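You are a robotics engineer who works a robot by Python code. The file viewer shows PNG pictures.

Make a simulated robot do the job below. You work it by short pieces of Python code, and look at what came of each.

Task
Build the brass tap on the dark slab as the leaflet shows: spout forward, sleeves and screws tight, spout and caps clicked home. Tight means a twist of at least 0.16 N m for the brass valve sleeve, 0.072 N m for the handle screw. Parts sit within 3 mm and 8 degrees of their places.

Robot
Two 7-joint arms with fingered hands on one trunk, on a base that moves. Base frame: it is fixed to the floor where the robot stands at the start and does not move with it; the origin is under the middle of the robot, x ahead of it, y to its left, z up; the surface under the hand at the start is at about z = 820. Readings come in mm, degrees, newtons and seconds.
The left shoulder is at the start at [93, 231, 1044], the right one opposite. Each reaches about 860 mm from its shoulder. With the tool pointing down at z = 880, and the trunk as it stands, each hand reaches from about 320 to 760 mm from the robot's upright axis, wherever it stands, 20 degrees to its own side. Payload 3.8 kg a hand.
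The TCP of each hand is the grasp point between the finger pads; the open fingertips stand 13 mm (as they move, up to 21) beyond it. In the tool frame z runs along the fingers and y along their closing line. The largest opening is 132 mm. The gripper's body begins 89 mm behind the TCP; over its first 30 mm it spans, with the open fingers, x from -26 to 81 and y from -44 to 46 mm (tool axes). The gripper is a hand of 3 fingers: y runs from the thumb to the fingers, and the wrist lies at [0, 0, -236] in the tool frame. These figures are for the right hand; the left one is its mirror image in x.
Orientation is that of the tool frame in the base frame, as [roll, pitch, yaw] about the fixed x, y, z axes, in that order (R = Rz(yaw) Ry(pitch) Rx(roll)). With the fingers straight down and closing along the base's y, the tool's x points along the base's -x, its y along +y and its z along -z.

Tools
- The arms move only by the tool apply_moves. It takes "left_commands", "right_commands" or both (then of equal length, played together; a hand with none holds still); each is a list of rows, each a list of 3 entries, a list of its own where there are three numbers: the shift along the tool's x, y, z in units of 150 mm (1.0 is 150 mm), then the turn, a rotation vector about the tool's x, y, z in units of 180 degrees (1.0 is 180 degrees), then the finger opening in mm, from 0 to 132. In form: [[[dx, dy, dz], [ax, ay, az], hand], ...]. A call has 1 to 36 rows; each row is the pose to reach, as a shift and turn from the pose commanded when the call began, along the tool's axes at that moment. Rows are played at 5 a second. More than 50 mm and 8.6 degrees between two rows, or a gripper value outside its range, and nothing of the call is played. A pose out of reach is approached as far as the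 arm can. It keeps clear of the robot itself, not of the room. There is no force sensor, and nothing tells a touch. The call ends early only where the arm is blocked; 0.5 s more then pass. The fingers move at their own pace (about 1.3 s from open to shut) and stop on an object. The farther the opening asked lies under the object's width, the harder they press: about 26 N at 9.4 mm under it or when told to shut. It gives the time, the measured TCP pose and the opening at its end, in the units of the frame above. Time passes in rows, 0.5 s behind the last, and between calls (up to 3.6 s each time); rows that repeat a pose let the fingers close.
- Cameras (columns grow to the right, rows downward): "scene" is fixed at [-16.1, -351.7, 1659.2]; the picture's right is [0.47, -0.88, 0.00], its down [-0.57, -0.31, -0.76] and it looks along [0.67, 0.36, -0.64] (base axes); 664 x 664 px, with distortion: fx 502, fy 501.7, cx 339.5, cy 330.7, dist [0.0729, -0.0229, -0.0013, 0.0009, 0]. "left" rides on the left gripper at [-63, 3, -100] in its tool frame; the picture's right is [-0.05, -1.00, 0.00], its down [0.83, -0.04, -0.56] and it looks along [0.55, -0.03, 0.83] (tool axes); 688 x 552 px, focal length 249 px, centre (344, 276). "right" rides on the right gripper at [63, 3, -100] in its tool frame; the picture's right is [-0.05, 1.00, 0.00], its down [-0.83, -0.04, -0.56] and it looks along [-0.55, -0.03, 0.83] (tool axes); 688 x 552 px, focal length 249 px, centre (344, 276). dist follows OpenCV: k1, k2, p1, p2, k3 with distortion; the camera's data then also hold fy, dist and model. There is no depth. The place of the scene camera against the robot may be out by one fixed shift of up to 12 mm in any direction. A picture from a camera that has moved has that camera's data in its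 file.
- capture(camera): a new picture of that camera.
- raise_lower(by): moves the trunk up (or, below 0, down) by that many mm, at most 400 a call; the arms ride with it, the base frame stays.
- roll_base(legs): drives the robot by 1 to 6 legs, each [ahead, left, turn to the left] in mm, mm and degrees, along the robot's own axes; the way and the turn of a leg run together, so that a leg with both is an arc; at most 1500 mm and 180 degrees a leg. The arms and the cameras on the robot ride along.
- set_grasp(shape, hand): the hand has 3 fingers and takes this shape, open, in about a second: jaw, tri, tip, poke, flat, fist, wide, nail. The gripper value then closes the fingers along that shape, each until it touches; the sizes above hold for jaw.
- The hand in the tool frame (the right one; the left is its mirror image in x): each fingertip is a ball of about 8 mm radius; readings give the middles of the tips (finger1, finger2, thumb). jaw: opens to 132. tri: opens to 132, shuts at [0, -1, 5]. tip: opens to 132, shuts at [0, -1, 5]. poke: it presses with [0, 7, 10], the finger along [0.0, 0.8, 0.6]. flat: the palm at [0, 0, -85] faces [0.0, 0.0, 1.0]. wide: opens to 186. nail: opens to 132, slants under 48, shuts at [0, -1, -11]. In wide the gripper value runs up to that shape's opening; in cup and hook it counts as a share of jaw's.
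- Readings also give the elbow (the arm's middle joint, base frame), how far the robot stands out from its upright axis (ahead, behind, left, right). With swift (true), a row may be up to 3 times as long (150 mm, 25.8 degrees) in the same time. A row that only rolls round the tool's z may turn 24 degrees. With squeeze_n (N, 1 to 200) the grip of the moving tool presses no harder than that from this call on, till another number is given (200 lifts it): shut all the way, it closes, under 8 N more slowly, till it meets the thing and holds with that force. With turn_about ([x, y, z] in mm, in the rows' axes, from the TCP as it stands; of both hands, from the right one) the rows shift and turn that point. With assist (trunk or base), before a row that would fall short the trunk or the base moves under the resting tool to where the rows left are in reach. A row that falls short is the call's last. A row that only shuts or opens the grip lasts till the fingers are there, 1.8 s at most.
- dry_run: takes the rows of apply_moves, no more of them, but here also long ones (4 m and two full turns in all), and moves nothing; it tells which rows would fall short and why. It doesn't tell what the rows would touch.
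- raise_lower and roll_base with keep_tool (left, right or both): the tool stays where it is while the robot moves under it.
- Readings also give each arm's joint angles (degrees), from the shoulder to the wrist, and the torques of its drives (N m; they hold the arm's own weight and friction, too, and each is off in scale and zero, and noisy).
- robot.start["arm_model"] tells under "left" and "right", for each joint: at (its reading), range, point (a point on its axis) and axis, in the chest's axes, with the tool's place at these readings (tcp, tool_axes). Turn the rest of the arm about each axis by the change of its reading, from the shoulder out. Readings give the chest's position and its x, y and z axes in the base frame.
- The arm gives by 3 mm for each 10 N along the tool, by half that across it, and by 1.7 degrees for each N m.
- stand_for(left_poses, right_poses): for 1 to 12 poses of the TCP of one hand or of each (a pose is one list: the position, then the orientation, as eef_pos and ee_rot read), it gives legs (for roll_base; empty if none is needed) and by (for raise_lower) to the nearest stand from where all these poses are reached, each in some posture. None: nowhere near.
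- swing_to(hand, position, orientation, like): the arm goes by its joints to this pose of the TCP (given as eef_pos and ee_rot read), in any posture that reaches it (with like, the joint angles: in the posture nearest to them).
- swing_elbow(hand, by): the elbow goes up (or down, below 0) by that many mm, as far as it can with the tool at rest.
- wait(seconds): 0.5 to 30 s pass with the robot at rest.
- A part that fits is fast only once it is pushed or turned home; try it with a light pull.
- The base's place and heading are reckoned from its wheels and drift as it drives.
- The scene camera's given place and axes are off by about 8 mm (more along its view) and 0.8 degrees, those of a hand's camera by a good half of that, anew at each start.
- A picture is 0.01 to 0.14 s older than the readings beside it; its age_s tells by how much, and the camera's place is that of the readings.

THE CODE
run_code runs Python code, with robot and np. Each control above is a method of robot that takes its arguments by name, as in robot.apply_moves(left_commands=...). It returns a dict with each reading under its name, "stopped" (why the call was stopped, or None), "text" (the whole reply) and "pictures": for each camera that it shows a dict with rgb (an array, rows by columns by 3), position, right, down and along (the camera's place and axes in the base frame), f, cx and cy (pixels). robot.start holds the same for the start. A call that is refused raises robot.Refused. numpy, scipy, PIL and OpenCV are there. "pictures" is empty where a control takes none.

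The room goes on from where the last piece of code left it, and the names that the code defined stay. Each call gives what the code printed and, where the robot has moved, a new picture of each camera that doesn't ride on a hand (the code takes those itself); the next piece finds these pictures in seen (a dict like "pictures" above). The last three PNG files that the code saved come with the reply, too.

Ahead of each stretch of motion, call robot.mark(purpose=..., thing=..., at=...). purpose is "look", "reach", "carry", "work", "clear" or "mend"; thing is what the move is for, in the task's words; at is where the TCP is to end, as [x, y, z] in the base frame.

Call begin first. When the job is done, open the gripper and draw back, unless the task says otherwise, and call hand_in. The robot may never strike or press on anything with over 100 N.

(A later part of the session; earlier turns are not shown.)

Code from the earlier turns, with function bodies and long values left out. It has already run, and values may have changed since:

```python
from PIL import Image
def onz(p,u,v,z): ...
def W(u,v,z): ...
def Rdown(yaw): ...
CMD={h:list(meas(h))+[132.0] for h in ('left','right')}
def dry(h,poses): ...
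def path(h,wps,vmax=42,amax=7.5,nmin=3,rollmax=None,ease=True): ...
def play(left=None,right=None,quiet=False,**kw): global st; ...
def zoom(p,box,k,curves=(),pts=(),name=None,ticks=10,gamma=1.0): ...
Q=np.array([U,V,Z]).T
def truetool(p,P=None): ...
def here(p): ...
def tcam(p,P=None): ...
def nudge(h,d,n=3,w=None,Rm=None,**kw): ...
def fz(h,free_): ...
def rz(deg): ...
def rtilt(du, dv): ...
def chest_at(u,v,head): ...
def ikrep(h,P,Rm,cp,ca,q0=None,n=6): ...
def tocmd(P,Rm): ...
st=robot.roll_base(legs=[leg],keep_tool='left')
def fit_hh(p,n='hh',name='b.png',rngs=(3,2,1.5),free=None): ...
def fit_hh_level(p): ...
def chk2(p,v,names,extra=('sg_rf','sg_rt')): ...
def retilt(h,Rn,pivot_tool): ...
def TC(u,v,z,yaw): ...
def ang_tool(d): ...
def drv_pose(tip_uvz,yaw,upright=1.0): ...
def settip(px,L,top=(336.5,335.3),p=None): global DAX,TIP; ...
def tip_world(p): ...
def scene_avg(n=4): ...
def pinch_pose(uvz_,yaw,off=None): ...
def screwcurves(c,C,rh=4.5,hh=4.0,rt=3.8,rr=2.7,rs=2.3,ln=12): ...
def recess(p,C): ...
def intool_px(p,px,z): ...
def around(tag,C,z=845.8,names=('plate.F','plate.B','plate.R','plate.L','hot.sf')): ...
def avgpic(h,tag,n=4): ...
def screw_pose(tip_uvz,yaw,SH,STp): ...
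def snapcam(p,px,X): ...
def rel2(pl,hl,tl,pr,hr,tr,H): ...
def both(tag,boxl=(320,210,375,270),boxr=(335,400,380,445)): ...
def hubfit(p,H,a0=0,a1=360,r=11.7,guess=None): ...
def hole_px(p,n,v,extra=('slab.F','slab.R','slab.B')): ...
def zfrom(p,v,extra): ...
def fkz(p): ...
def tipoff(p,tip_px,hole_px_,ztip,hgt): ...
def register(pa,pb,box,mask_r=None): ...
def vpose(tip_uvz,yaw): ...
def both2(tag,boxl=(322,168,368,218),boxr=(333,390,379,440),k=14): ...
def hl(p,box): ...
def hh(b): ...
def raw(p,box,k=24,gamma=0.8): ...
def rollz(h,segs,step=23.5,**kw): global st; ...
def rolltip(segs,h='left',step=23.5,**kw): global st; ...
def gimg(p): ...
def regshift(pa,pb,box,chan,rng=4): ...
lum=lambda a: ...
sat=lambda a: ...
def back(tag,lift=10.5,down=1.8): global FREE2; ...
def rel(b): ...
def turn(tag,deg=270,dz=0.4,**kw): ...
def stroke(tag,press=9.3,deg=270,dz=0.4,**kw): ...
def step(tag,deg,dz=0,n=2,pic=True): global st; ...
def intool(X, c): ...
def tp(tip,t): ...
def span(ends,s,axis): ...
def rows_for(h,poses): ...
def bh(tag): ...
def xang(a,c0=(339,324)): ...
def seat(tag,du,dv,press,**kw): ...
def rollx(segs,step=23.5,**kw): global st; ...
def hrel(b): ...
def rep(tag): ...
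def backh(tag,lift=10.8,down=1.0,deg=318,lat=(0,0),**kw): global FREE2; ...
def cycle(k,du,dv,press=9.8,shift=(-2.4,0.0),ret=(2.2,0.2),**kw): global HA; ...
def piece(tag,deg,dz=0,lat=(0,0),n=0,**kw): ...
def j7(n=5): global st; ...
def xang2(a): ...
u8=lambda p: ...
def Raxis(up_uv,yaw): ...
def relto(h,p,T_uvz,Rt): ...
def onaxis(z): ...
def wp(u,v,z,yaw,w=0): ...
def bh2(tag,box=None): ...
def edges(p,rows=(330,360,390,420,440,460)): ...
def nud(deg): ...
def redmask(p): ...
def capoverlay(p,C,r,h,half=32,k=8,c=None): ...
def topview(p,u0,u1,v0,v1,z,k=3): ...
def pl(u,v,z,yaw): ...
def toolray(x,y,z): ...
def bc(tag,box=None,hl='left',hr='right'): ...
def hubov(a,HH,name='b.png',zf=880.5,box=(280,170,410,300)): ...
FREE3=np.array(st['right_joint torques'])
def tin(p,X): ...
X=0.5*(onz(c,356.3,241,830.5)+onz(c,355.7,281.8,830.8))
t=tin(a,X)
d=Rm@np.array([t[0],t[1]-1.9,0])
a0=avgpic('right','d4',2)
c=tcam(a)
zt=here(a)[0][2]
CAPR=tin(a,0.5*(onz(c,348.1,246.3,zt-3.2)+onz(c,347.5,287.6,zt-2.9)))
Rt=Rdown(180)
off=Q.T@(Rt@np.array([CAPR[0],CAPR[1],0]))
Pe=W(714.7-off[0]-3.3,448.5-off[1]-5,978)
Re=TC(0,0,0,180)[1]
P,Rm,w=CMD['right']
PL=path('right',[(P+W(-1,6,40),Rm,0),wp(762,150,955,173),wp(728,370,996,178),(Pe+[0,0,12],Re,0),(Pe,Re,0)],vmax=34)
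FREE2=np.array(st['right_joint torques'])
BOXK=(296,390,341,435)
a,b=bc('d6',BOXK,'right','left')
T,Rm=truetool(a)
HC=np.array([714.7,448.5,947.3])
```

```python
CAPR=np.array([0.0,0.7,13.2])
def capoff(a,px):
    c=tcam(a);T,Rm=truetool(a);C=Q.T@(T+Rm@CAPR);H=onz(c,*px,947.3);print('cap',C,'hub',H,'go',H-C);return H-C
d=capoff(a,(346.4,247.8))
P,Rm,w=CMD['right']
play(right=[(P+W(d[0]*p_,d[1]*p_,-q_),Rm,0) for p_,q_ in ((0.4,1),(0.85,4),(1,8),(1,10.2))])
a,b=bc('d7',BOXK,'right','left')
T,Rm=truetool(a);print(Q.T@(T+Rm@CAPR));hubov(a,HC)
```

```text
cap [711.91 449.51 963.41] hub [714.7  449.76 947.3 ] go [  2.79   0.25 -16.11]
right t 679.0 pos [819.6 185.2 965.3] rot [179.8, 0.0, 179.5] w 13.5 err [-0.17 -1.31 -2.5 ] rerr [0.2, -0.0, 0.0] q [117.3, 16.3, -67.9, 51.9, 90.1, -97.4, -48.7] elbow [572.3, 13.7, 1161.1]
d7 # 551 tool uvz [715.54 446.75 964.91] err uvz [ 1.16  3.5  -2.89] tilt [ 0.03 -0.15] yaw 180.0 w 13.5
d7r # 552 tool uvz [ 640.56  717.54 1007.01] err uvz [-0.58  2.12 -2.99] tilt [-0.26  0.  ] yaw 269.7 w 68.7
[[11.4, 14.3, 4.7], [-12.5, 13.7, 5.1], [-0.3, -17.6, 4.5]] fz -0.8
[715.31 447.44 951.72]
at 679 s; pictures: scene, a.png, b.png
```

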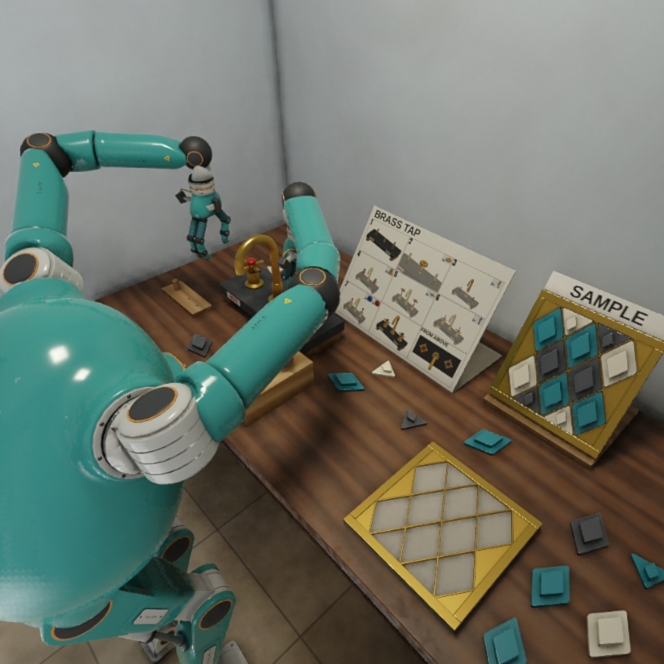

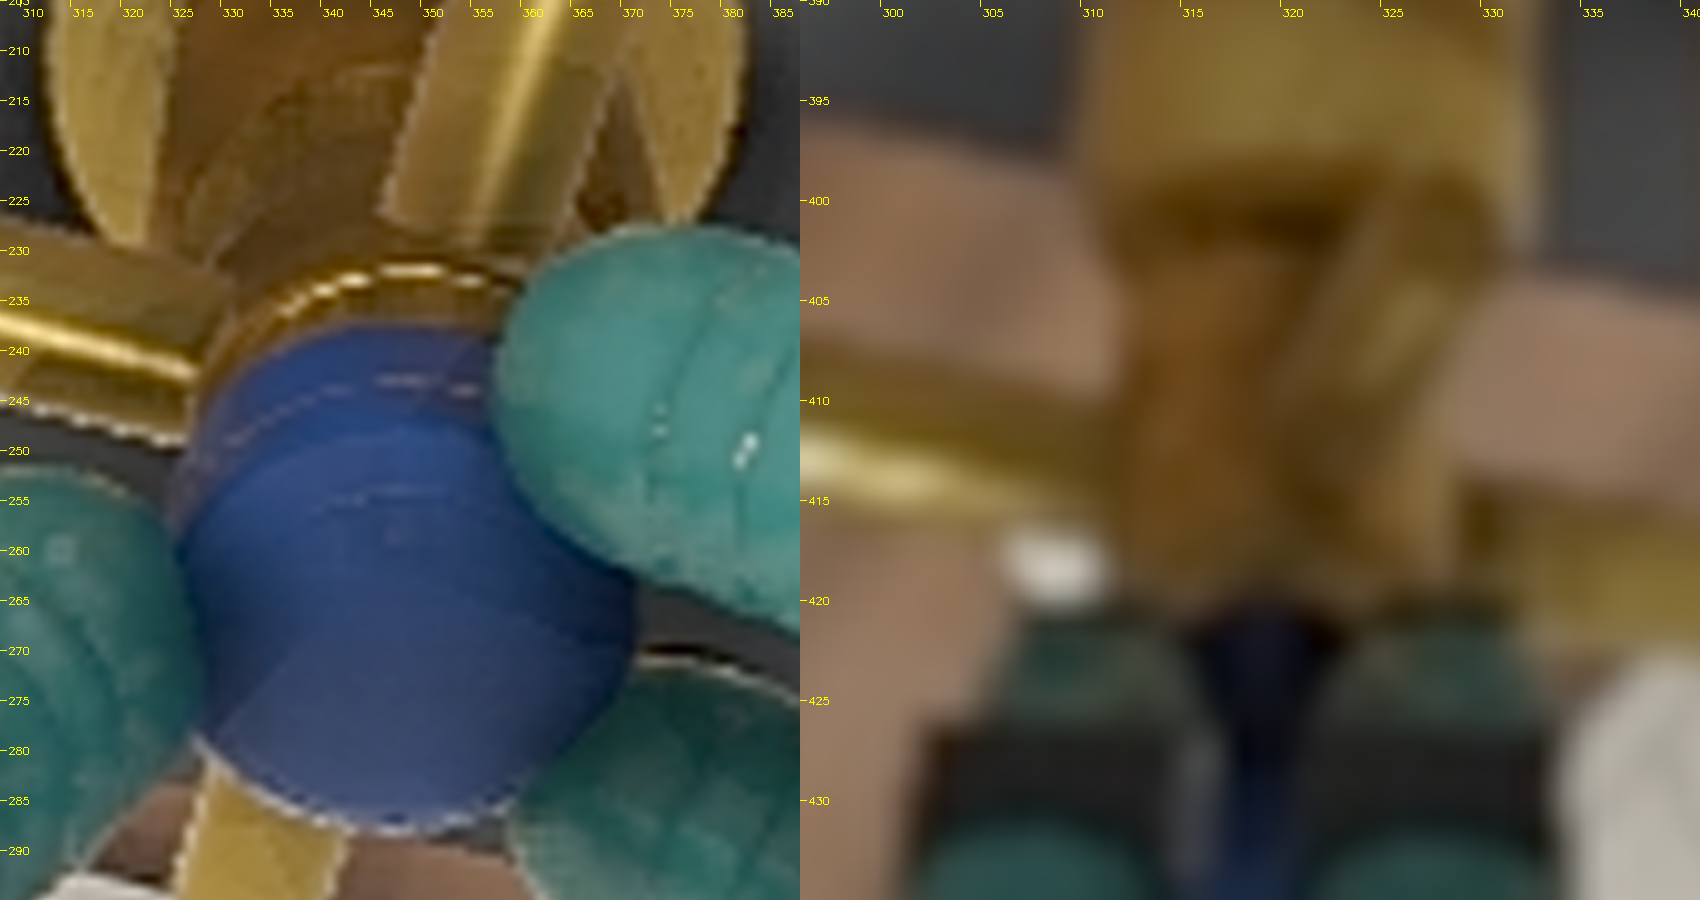

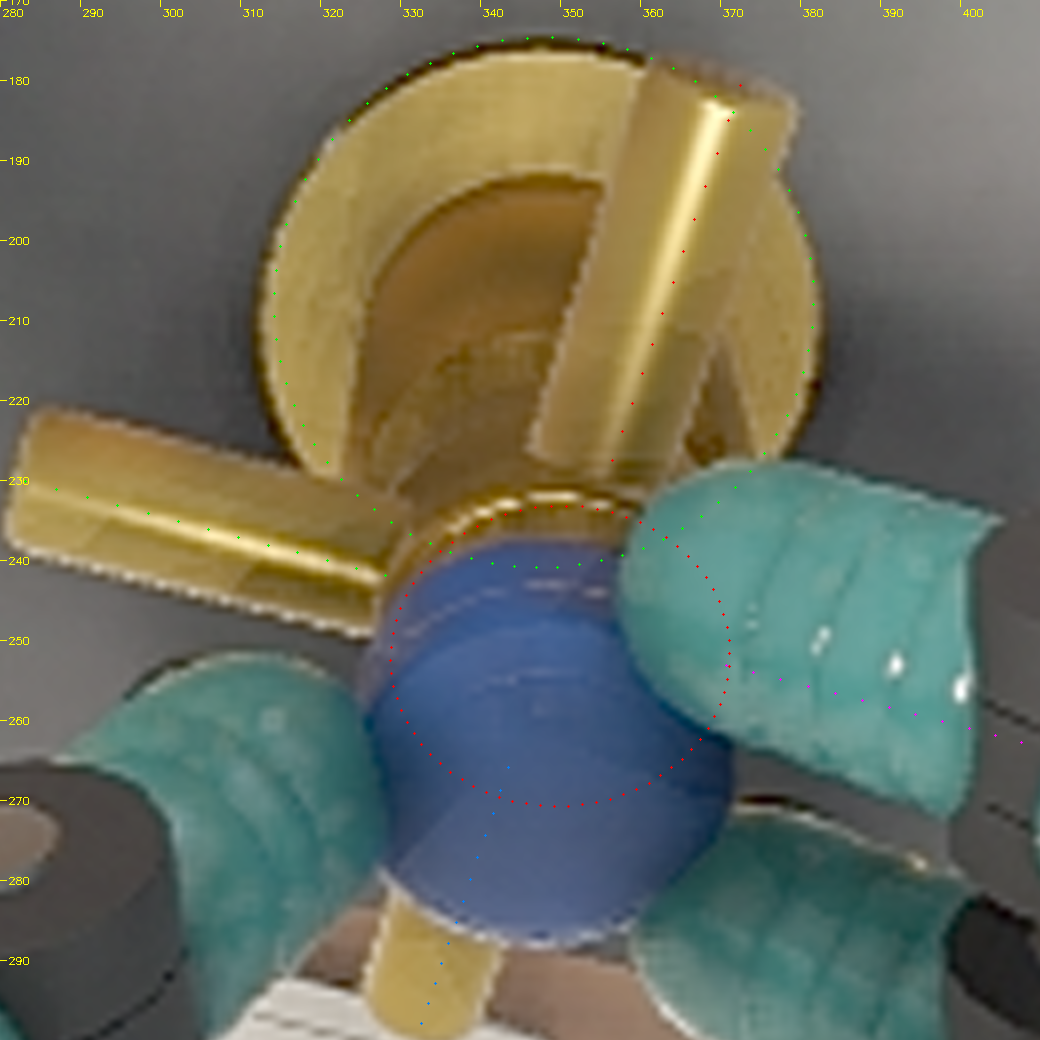

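```python
P,Rm,w=CMD['right']
play(right=[(P+W(*d),Rm,0) for d in ((-0.6,0.1,0),(-0.9,0.2,-0.8),(-0.9,0.2,-2.0))])
a,b=bc('d8',BOXK,'right','left')
T,Rm=truetool(a);print(Q.T@(T+Rm@CAPR))
```

```text
right t 680.0 pos [820.  187.4 963.4] rot [179.8, 0.0, 179.5] w 13.5 err [ 1.02  0.4  -2.4 ] rerr [0.2, -0.0, 0.0] q [117.2, 16.2, -67.9, 52.0, 90.0, -97.3, -48.6] elbow [576.5, 14.9, 1160.1]
d8 # 553 tool uvz [714.75 448.34 962.84] err uvz [ 1.27  4.9  -2.96] tilt [ 0.1  -0.13] yaw 180.06 w 13.5
d8r # 554 tool uvz [ 640.52  717.63 1007.01] err uvz [-0.63  2.2  -2.99] tilt [-0.26  0.  ] yaw 269.69 w 68.7
[[11.4, 14.3, 4.7], [-12.5, 13.7, 5.1], [-0.3, -17.6, 4.5]] fz -0.1
[714.5  449.03 949.64]
at 680 s; pictures: scene, a.png
```

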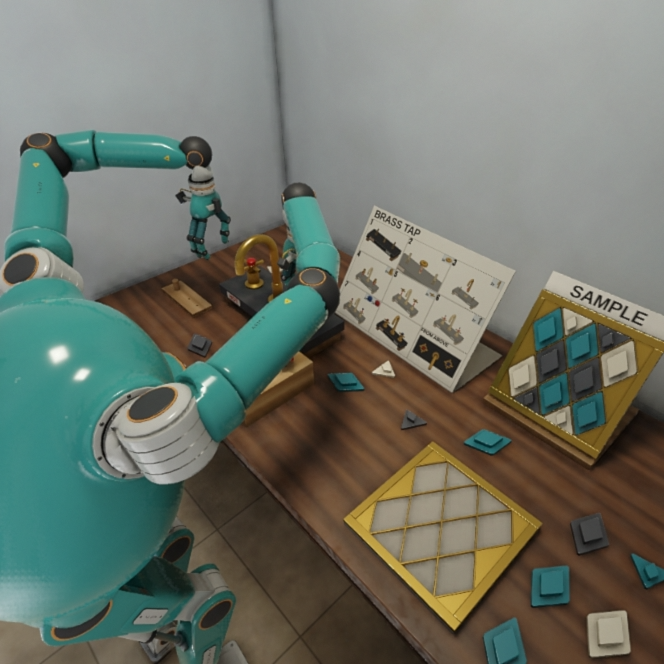

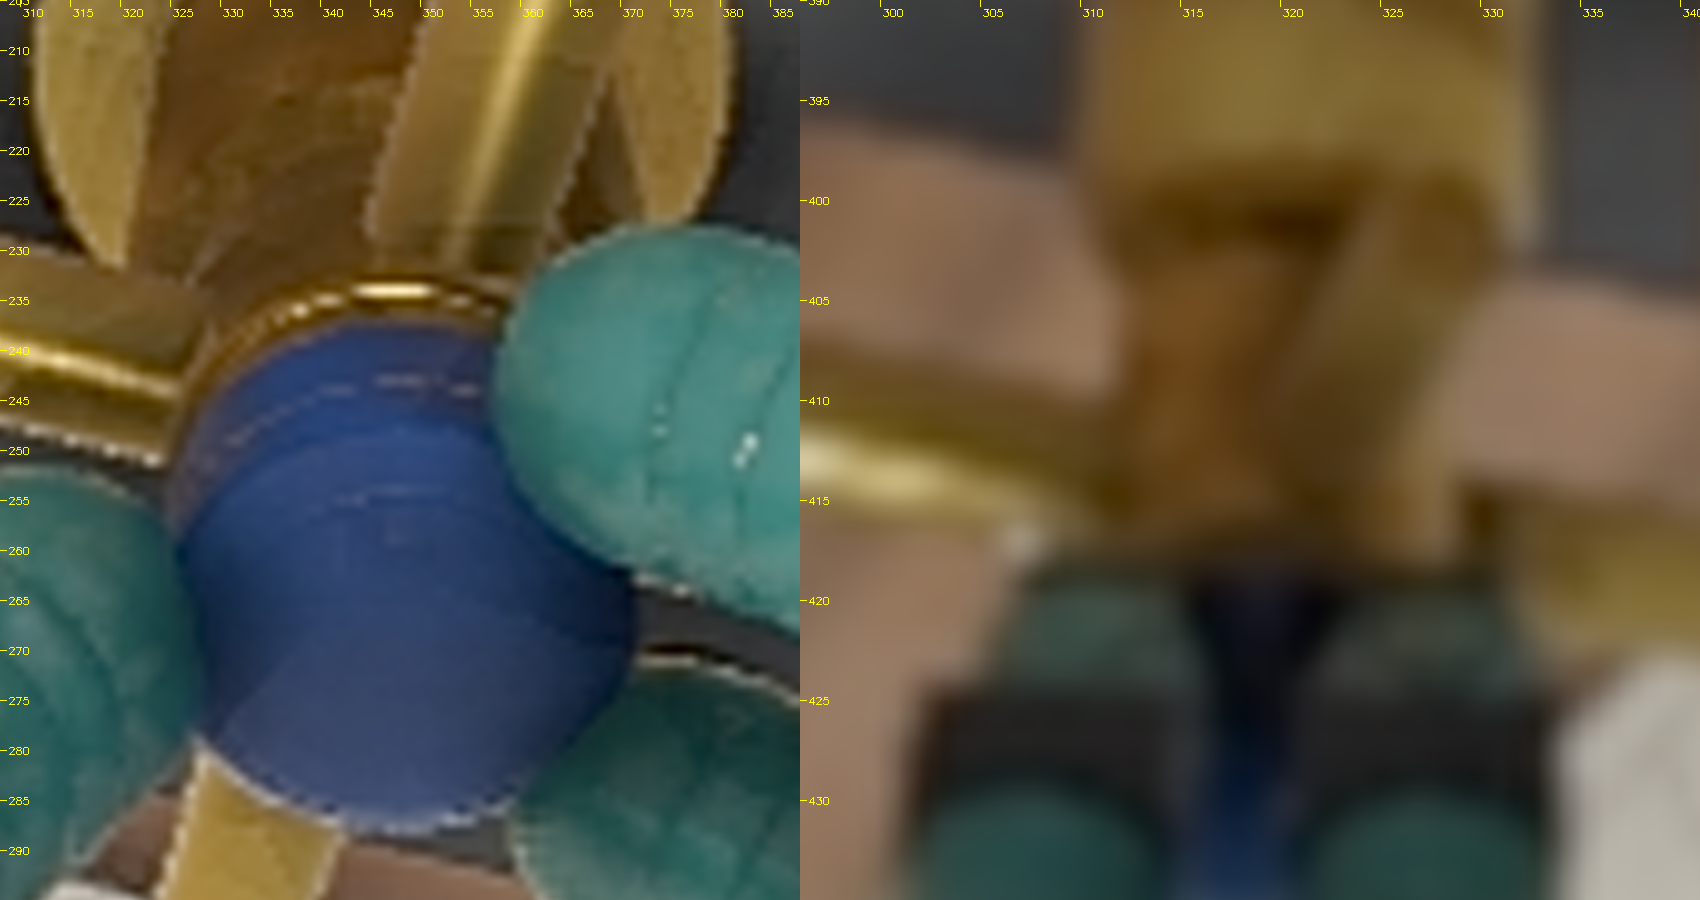

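```python
robot.mark(purpose='work',thing='blue cap',at=[float(x) for x in CMD['right'][0]+[0,0,-3]])
nudge('right',(-0.3,-0.3,-6.3),n=4)
a,b=bc('d9',BOXK,'right','left');d9a=a;d9b=b
```

```text
right t 681.2 pos [818.2 186.5 960.6] rot [179.8, 0.0, 179.5] w 14.3 err [-0.4  -0.31  1.1 ] rerr [0.2, -0.0, 0.0] q [116.8, 16.1, -67.9, 52.1, 89.8, -97.2, -48.5] elbow [577.9, 14.2, 1160.2]
d9 # 555 tool uvz [715.07 448.   961.43] err uvz [1.89 4.86 1.93] tilt [ 0.11 -0.15] yaw 180.0 w 14.3
d9r # 556 tool uvz [ 640.22  717.63 1006.91] err uvz [-0.92  2.2  -3.09] tilt [-0.26  0.  ] yaw 269.7 w 68.7
[[11.8, 14.1, 5.4], [-12.5, 13.7, 5.1], [-0.3, -17.6, 4.5]] fz -8.9
at 681 s; pictures: scene, a.png
```

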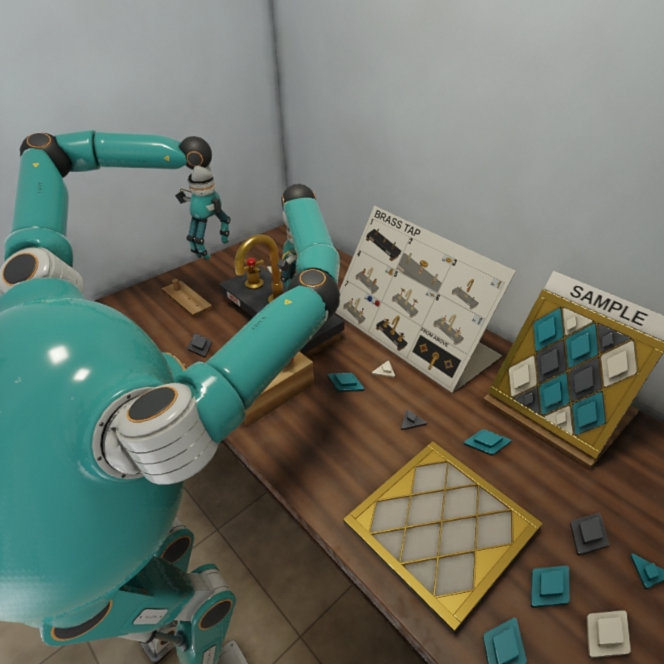

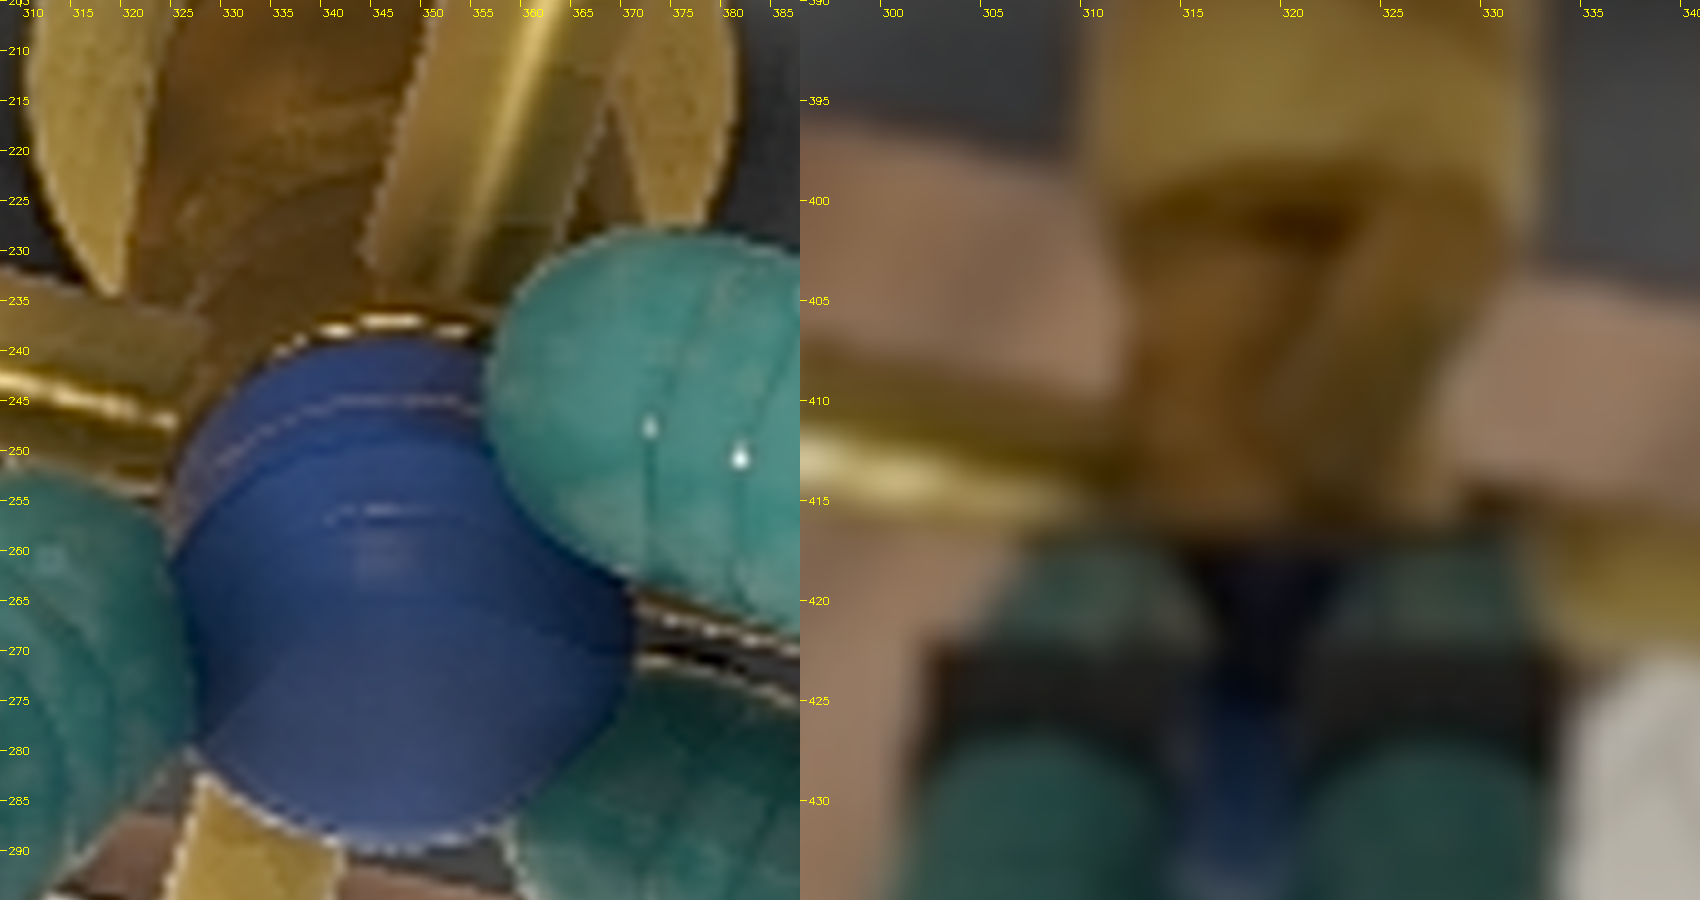

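```python
P,Rm,w=CMD['right']
play(right=[(P+[0,0,-z],Rm,0) for z in (0.3,1.5,3.5,6,8,9)],squeeze_n=200)
a,b=bc('d10',BOXK,'right','left');d10a=a
```

```text
right t 682.7 pos [817.8 187.2 957.6] rot [179.7, 0.3, 179.5] w 14.9 err [-0.8   0.39  7.1 ] rerr [0.3, -0.3, 0.01] q [116.5, 16.2, -67.9, 52.6, 89.4, -96.8, -48.2] elbow [575.6, 14.8, 1155.5]
d10 # 557 tool uvz [714.76 448.41 957.41] err uvz [1.58 5.26 6.91] tilt [-0.14 -0.22] yaw 179.93 w 14.9
d10r # 558 tool uvz [ 639.81  717.58 1006.69] err uvz [-1.33  2.16 -3.31] tilt [-0.14 -0.07] yaw 269.75 w 68.7
[[13.0, 12.1, 3.9], [-12.5, 13.0, 3.9], [-0.3, -16.1, 4.1]] fz -20.3
at 683 s; pictures: scene, a.png
```

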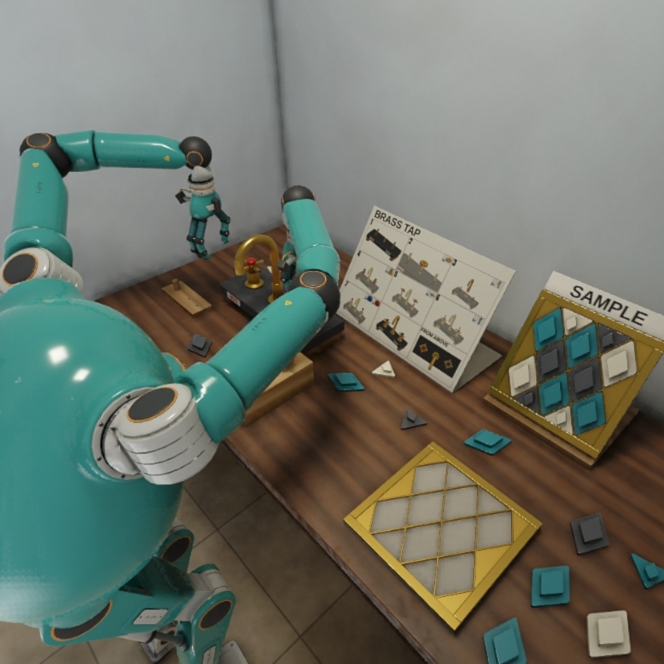

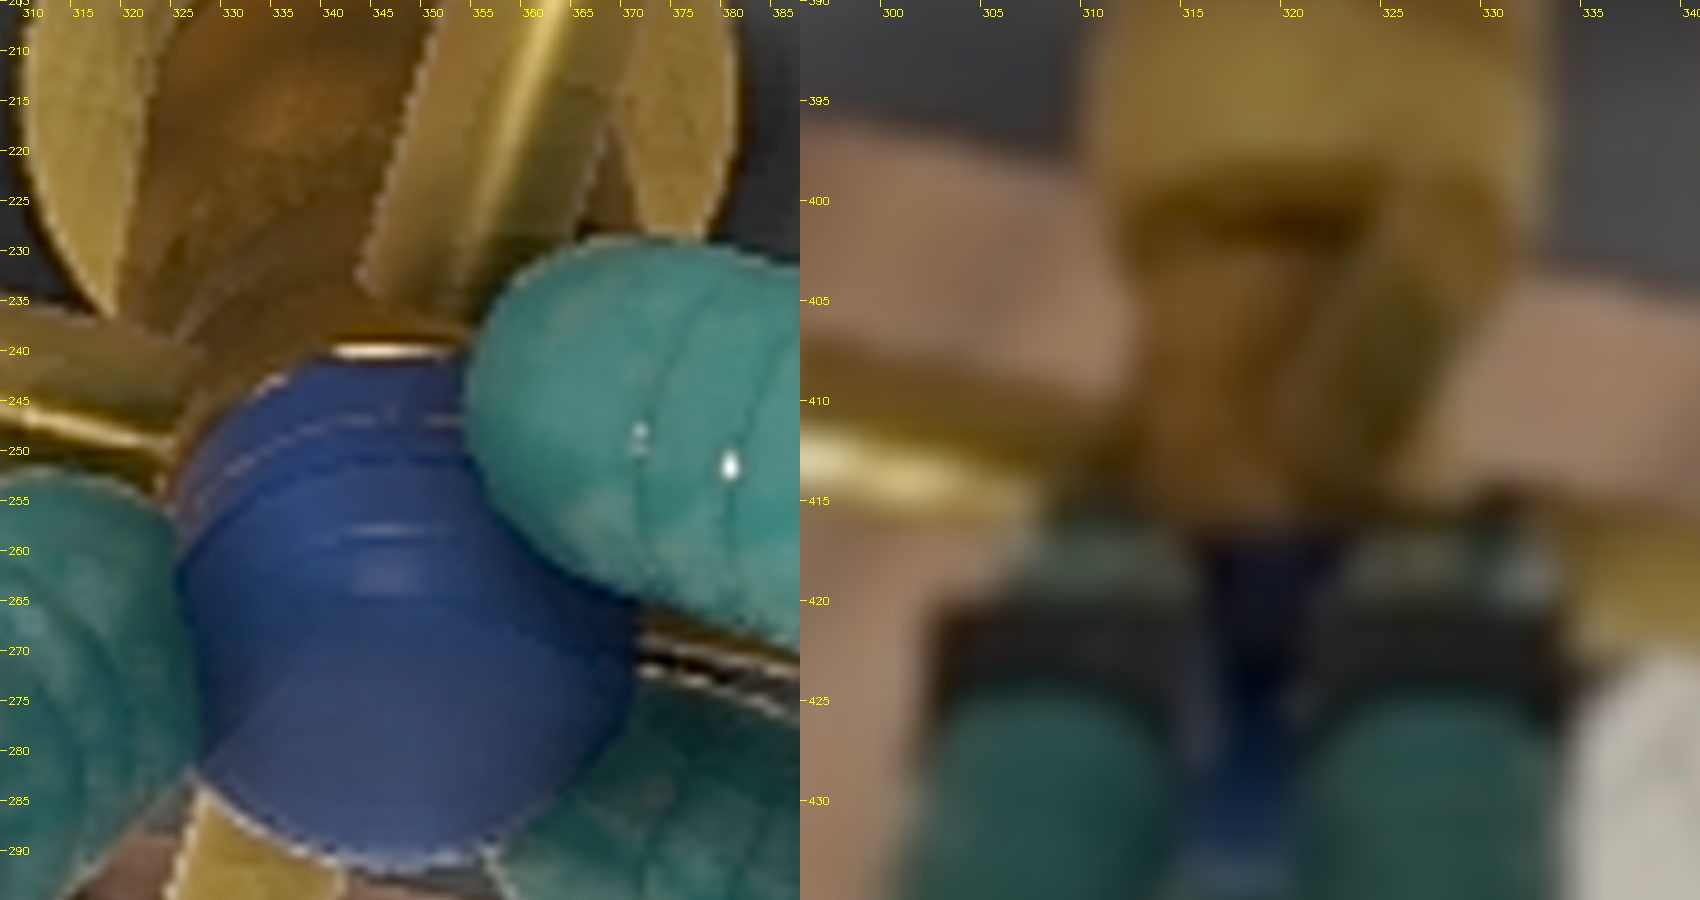

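```python
nudge('right',(0,0,9.5),n=3)
print(fz('right',FREE2))
nudge('right',(0,0,6),n=3,squeeze_n=4)
a,b=bc('d11',BOXK,'right','left')
```

```text
right t 683.5 pos [818.6 185.6 958.5] rot [179.9, -0.1, 179.5] w 14.2 err [ 0.   -1.21 -1.5 ] rerr [0.1, 0.1, 0.0] q [116.7, 16.2, -67.7, 52.5, 89.5, -97.4, -48.2] elbow [576.0, 12.4, 1157.7]
-2.0488307891884987
right t 684.7 pos [818.1 186.7 965.1] rot [179.9, -0.2, 179.6] w 13.3 err [-0.5  -0.11 -0.9 ] rerr [0.1, 0.2, 0.1] q [117.2, 16.0, -67.4, 51.8, 89.7, -98.0, -48.6] elbow [578.7, 14.3, 1161.3]
d11 # 559 tool uvz [715.35 448.97 965.65] err uvz [ 2.16  5.83 -0.35] tilt [0.22 0.07] yaw 179.93 w 13.3
d11r # 560 tool uvz [ 640.57  717.   1007.63] err uvz [-0.58  1.57 -2.37] tilt [-0.16 -0.14] yaw 269.7 w 68.7
[[11.8, 14.4, 5.4], [-12.1, 14.0, 4.8], [0.5, -16.7, 4.1]] fz -1.6
at 685 s; pictures: scene, a.png
```

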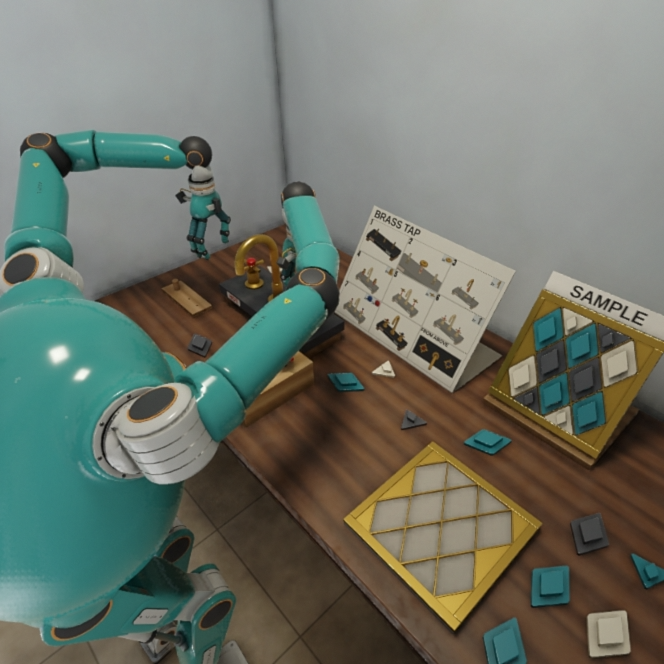

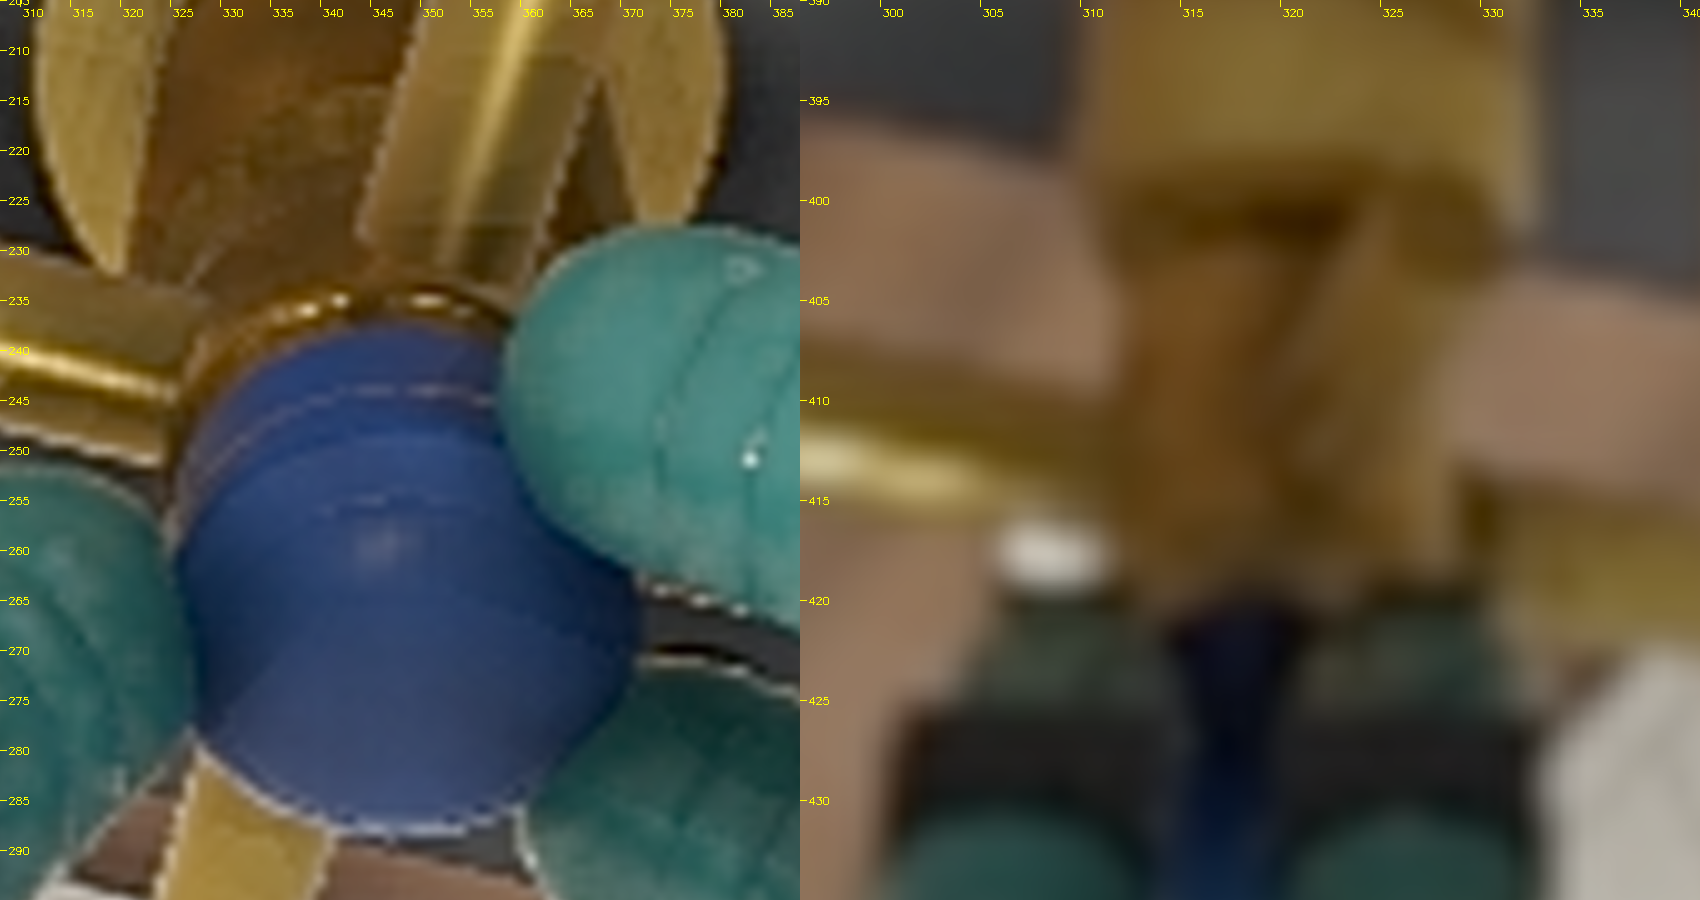

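```python
robot.mark(purpose='work',thing='blue cap',at=[float(x) for x in CMD['right'][0]+[0,0,-6]])
P,Rm,w=CMD['right']
play(right=[(P+W(*d),Rm,0) for d in ((0,0,3),(0,0,9),(0,0,12),(0,0,9),(0,0,3),(0,0,0))],squeeze_n=10)
a,b=bc('d12',BOXK,'right','left')
T,Rm=truetool(a);print(Q.T@(T+Rm@CAPR))
```

```text
right t 686.3 pos [818.4 184.8 964.3] rot [180.0, -0.2, 179.6] w 12.5 err [-0.2  -2.01 -1.7 ] rerr [0.0, 0.2, 0.1] q [118.5, 16.7, -69.6, 52.2, 92.0, -97.0, -48.5] elbow [578.1, 13.8, 1164.8]
d12 # 561 tool uvz [714.87 447.74 964.51] err uvz [ 1.69  4.6  -1.49] tilt [0.27 0.04] yaw 179.95 w 12.5
d12r # 562 tool uvz [ 640.51  716.88 1007.72] err uvz [-0.63  1.45 -2.28] tilt [-0.17 -0.14] yaw 269.7 w 68.7
[[11.8, 14.4, 5.4], [-12.1, 14.0, 4.8], [0.0, -16.2, 4.4]] fz -1.5
[714.58 448.39 951.31]
at 686 s; pictures: scene, a.png
```

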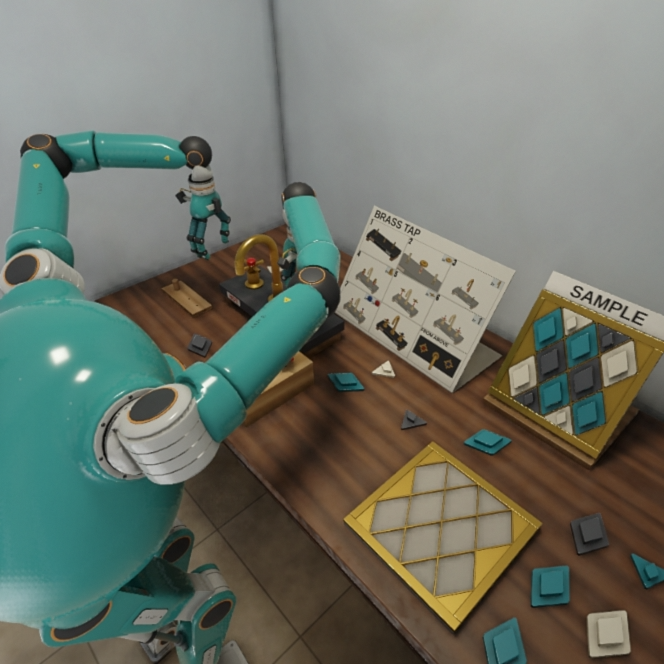

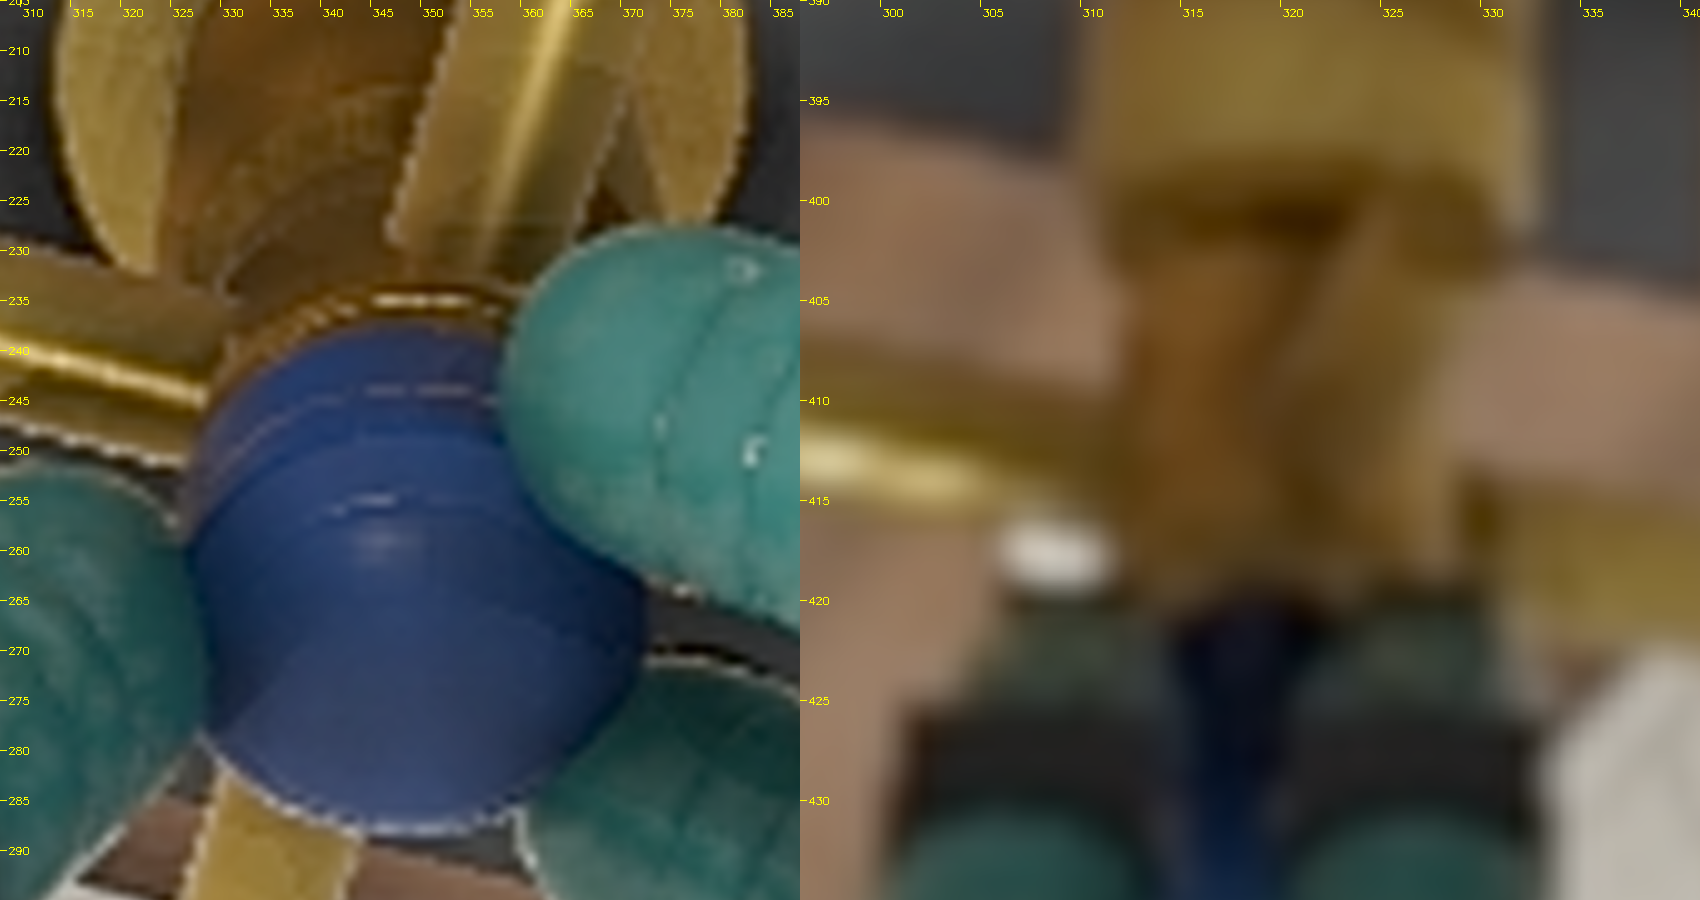

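```python
P,Rm,w=CMD['right']
play(right=[(P+W(*d),Rm,0) for d in ((0.6,0.6,0),(0.9,0.9,-0.6),(0.9,0.9,-1.7))])
a,b=bc('d13',BOXK,'right','left')
T,Rm=truetool(a);print(Q.T@(T+Rm@CAPR));FREE2=np.array(st['right_joint torques'])
```

```text
right t 687.1 pos [818.9 186.4 964.3] rot [179.9, -0.3, 179.4] w 12.5 err [-0.84 -0.97  0.  ] rerr [0.1, 0.3, -0.1] q [118.5, 16.3, -69.6, 51.6, 91.9, -96.9, -48.6] elbow [577.1, 15.2, 1164.4]
d13 # 563 tool uvz [715.74 449.6  963.44] err uvz [ 1.65  5.56 -0.86] tilt [0.22 0.1 ] yaw 179.95 w 12.5
d13r # 564 tool uvz [ 640.47  716.89 1007.51] err uvz [-0.67  1.47 -2.49] tilt [-0.14 -0.15] yaw 269.7 w 68.7
[[11.8, 14.4, 5.4], [-12.1, 14.0, 4.8], [-0.1, -15.7, 4.3]] fz -1.1
[715.46 450.24 950.24]
at 687 s; pictures: scene, a.png
```

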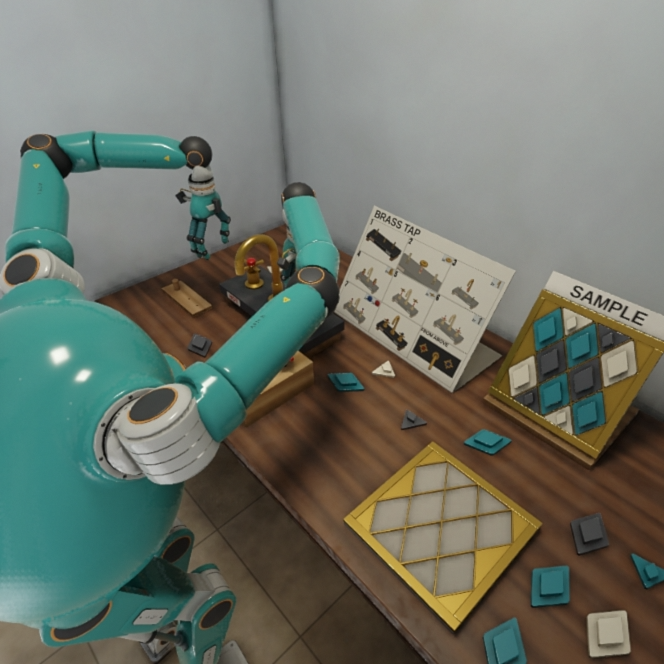

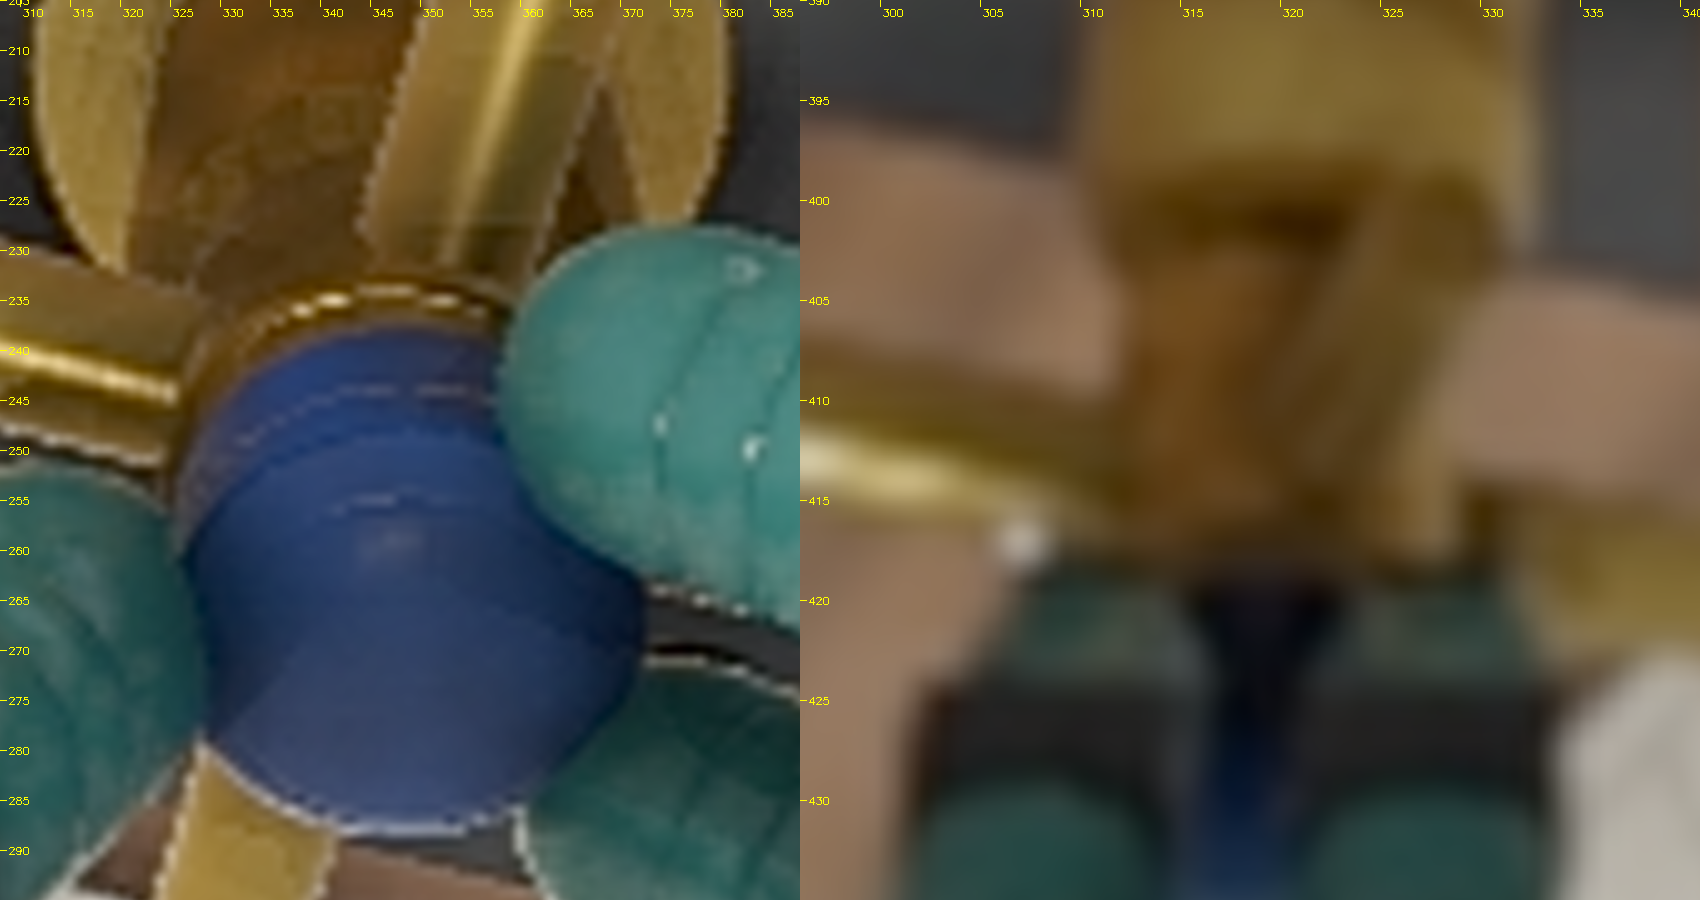

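```python
P,Rm,w=CMD['right']
play(right=[(P+W(*d),Rm,0) for d in ((0.1,-0.4,-0.6),(0.1,-0.7,-2),(0.1,-0.7,-3.8),(0.1,-0.7,-4.8))])
a1,b1=bc('d14',BOXK,'right','left')
P,Rm,w=CMD['right']
play(right=[(P+[0,0,-z],Rm,0) for z in (0.3,2,5,9,12,13.5)],squeeze_n=200)
a,b=bc('d15',BOXK,'right','left')
Image.fromarray(np.hstack([zoom(x,(315,220,380,300),9,gamma=0.6,ticks=5) for x in (a1,a,d10a)])).save('b.png')
```

```text
right t 688.1 pos [818.5 185.  961.1] rot [179.8, -0.2, 179.5] w 12.4 err [-1.11 -1.67  1.6 ] rerr [0.2, 0.2, 0.0] q [118.1, 16.4, -69.6, 51.7, 91.7, -96.6, -48.8] elbow [579.3, 14.4, 1161.9]
d14 # 565 tool uvz [715.51 449.99 960.66] err uvz [1.33 6.65 1.16] tilt [ 0.16 -0.08] yaw 180.11 w 12.4
d14r # 566 tool uvz [ 640.06  717.03 1007.63] err uvz [-1.09  1.6  -2.37] tilt [-0.17 -0.14] yaw 269.7 w 68.7
[[11.8, 14.4, 5.4], [-12.1, 14.0, 4.8], [-0.1, -15.7, 4.3]] fz -5.6
right t 689.5 pos [818.1 186.1 956.9] rot [179.9, 0.2, 179.4] w 14.9 err [-1.51 -0.57 10.9 ] rerr [0.1, -0.2, -0.1] q [117.6, 16.3, -69.5, 52.0, 91.1, -96.2, -48.5] elbow [576.2, 13.3, 1160.1]
d15 # 567 tool uvz [714.71 448.27 958.66] err uvz [ 0.53  4.93 12.66] tilt [-0.09 -0.2 ] yaw 179.91 w 14.9
d15r # 568 tool uvz [ 639.48  716.92 1007.93] err uvz [-1.66  1.5  -2.07] tilt [-0.26 -0.17] yaw 269.68 w 68.7
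[[11.6, 12.2, 3.5], [-11.8, 12.5, 3.7], [0.4, -16.1, 2.0]] fz -23.9
at 690 s; pictures: scene, a.png, b.png
```

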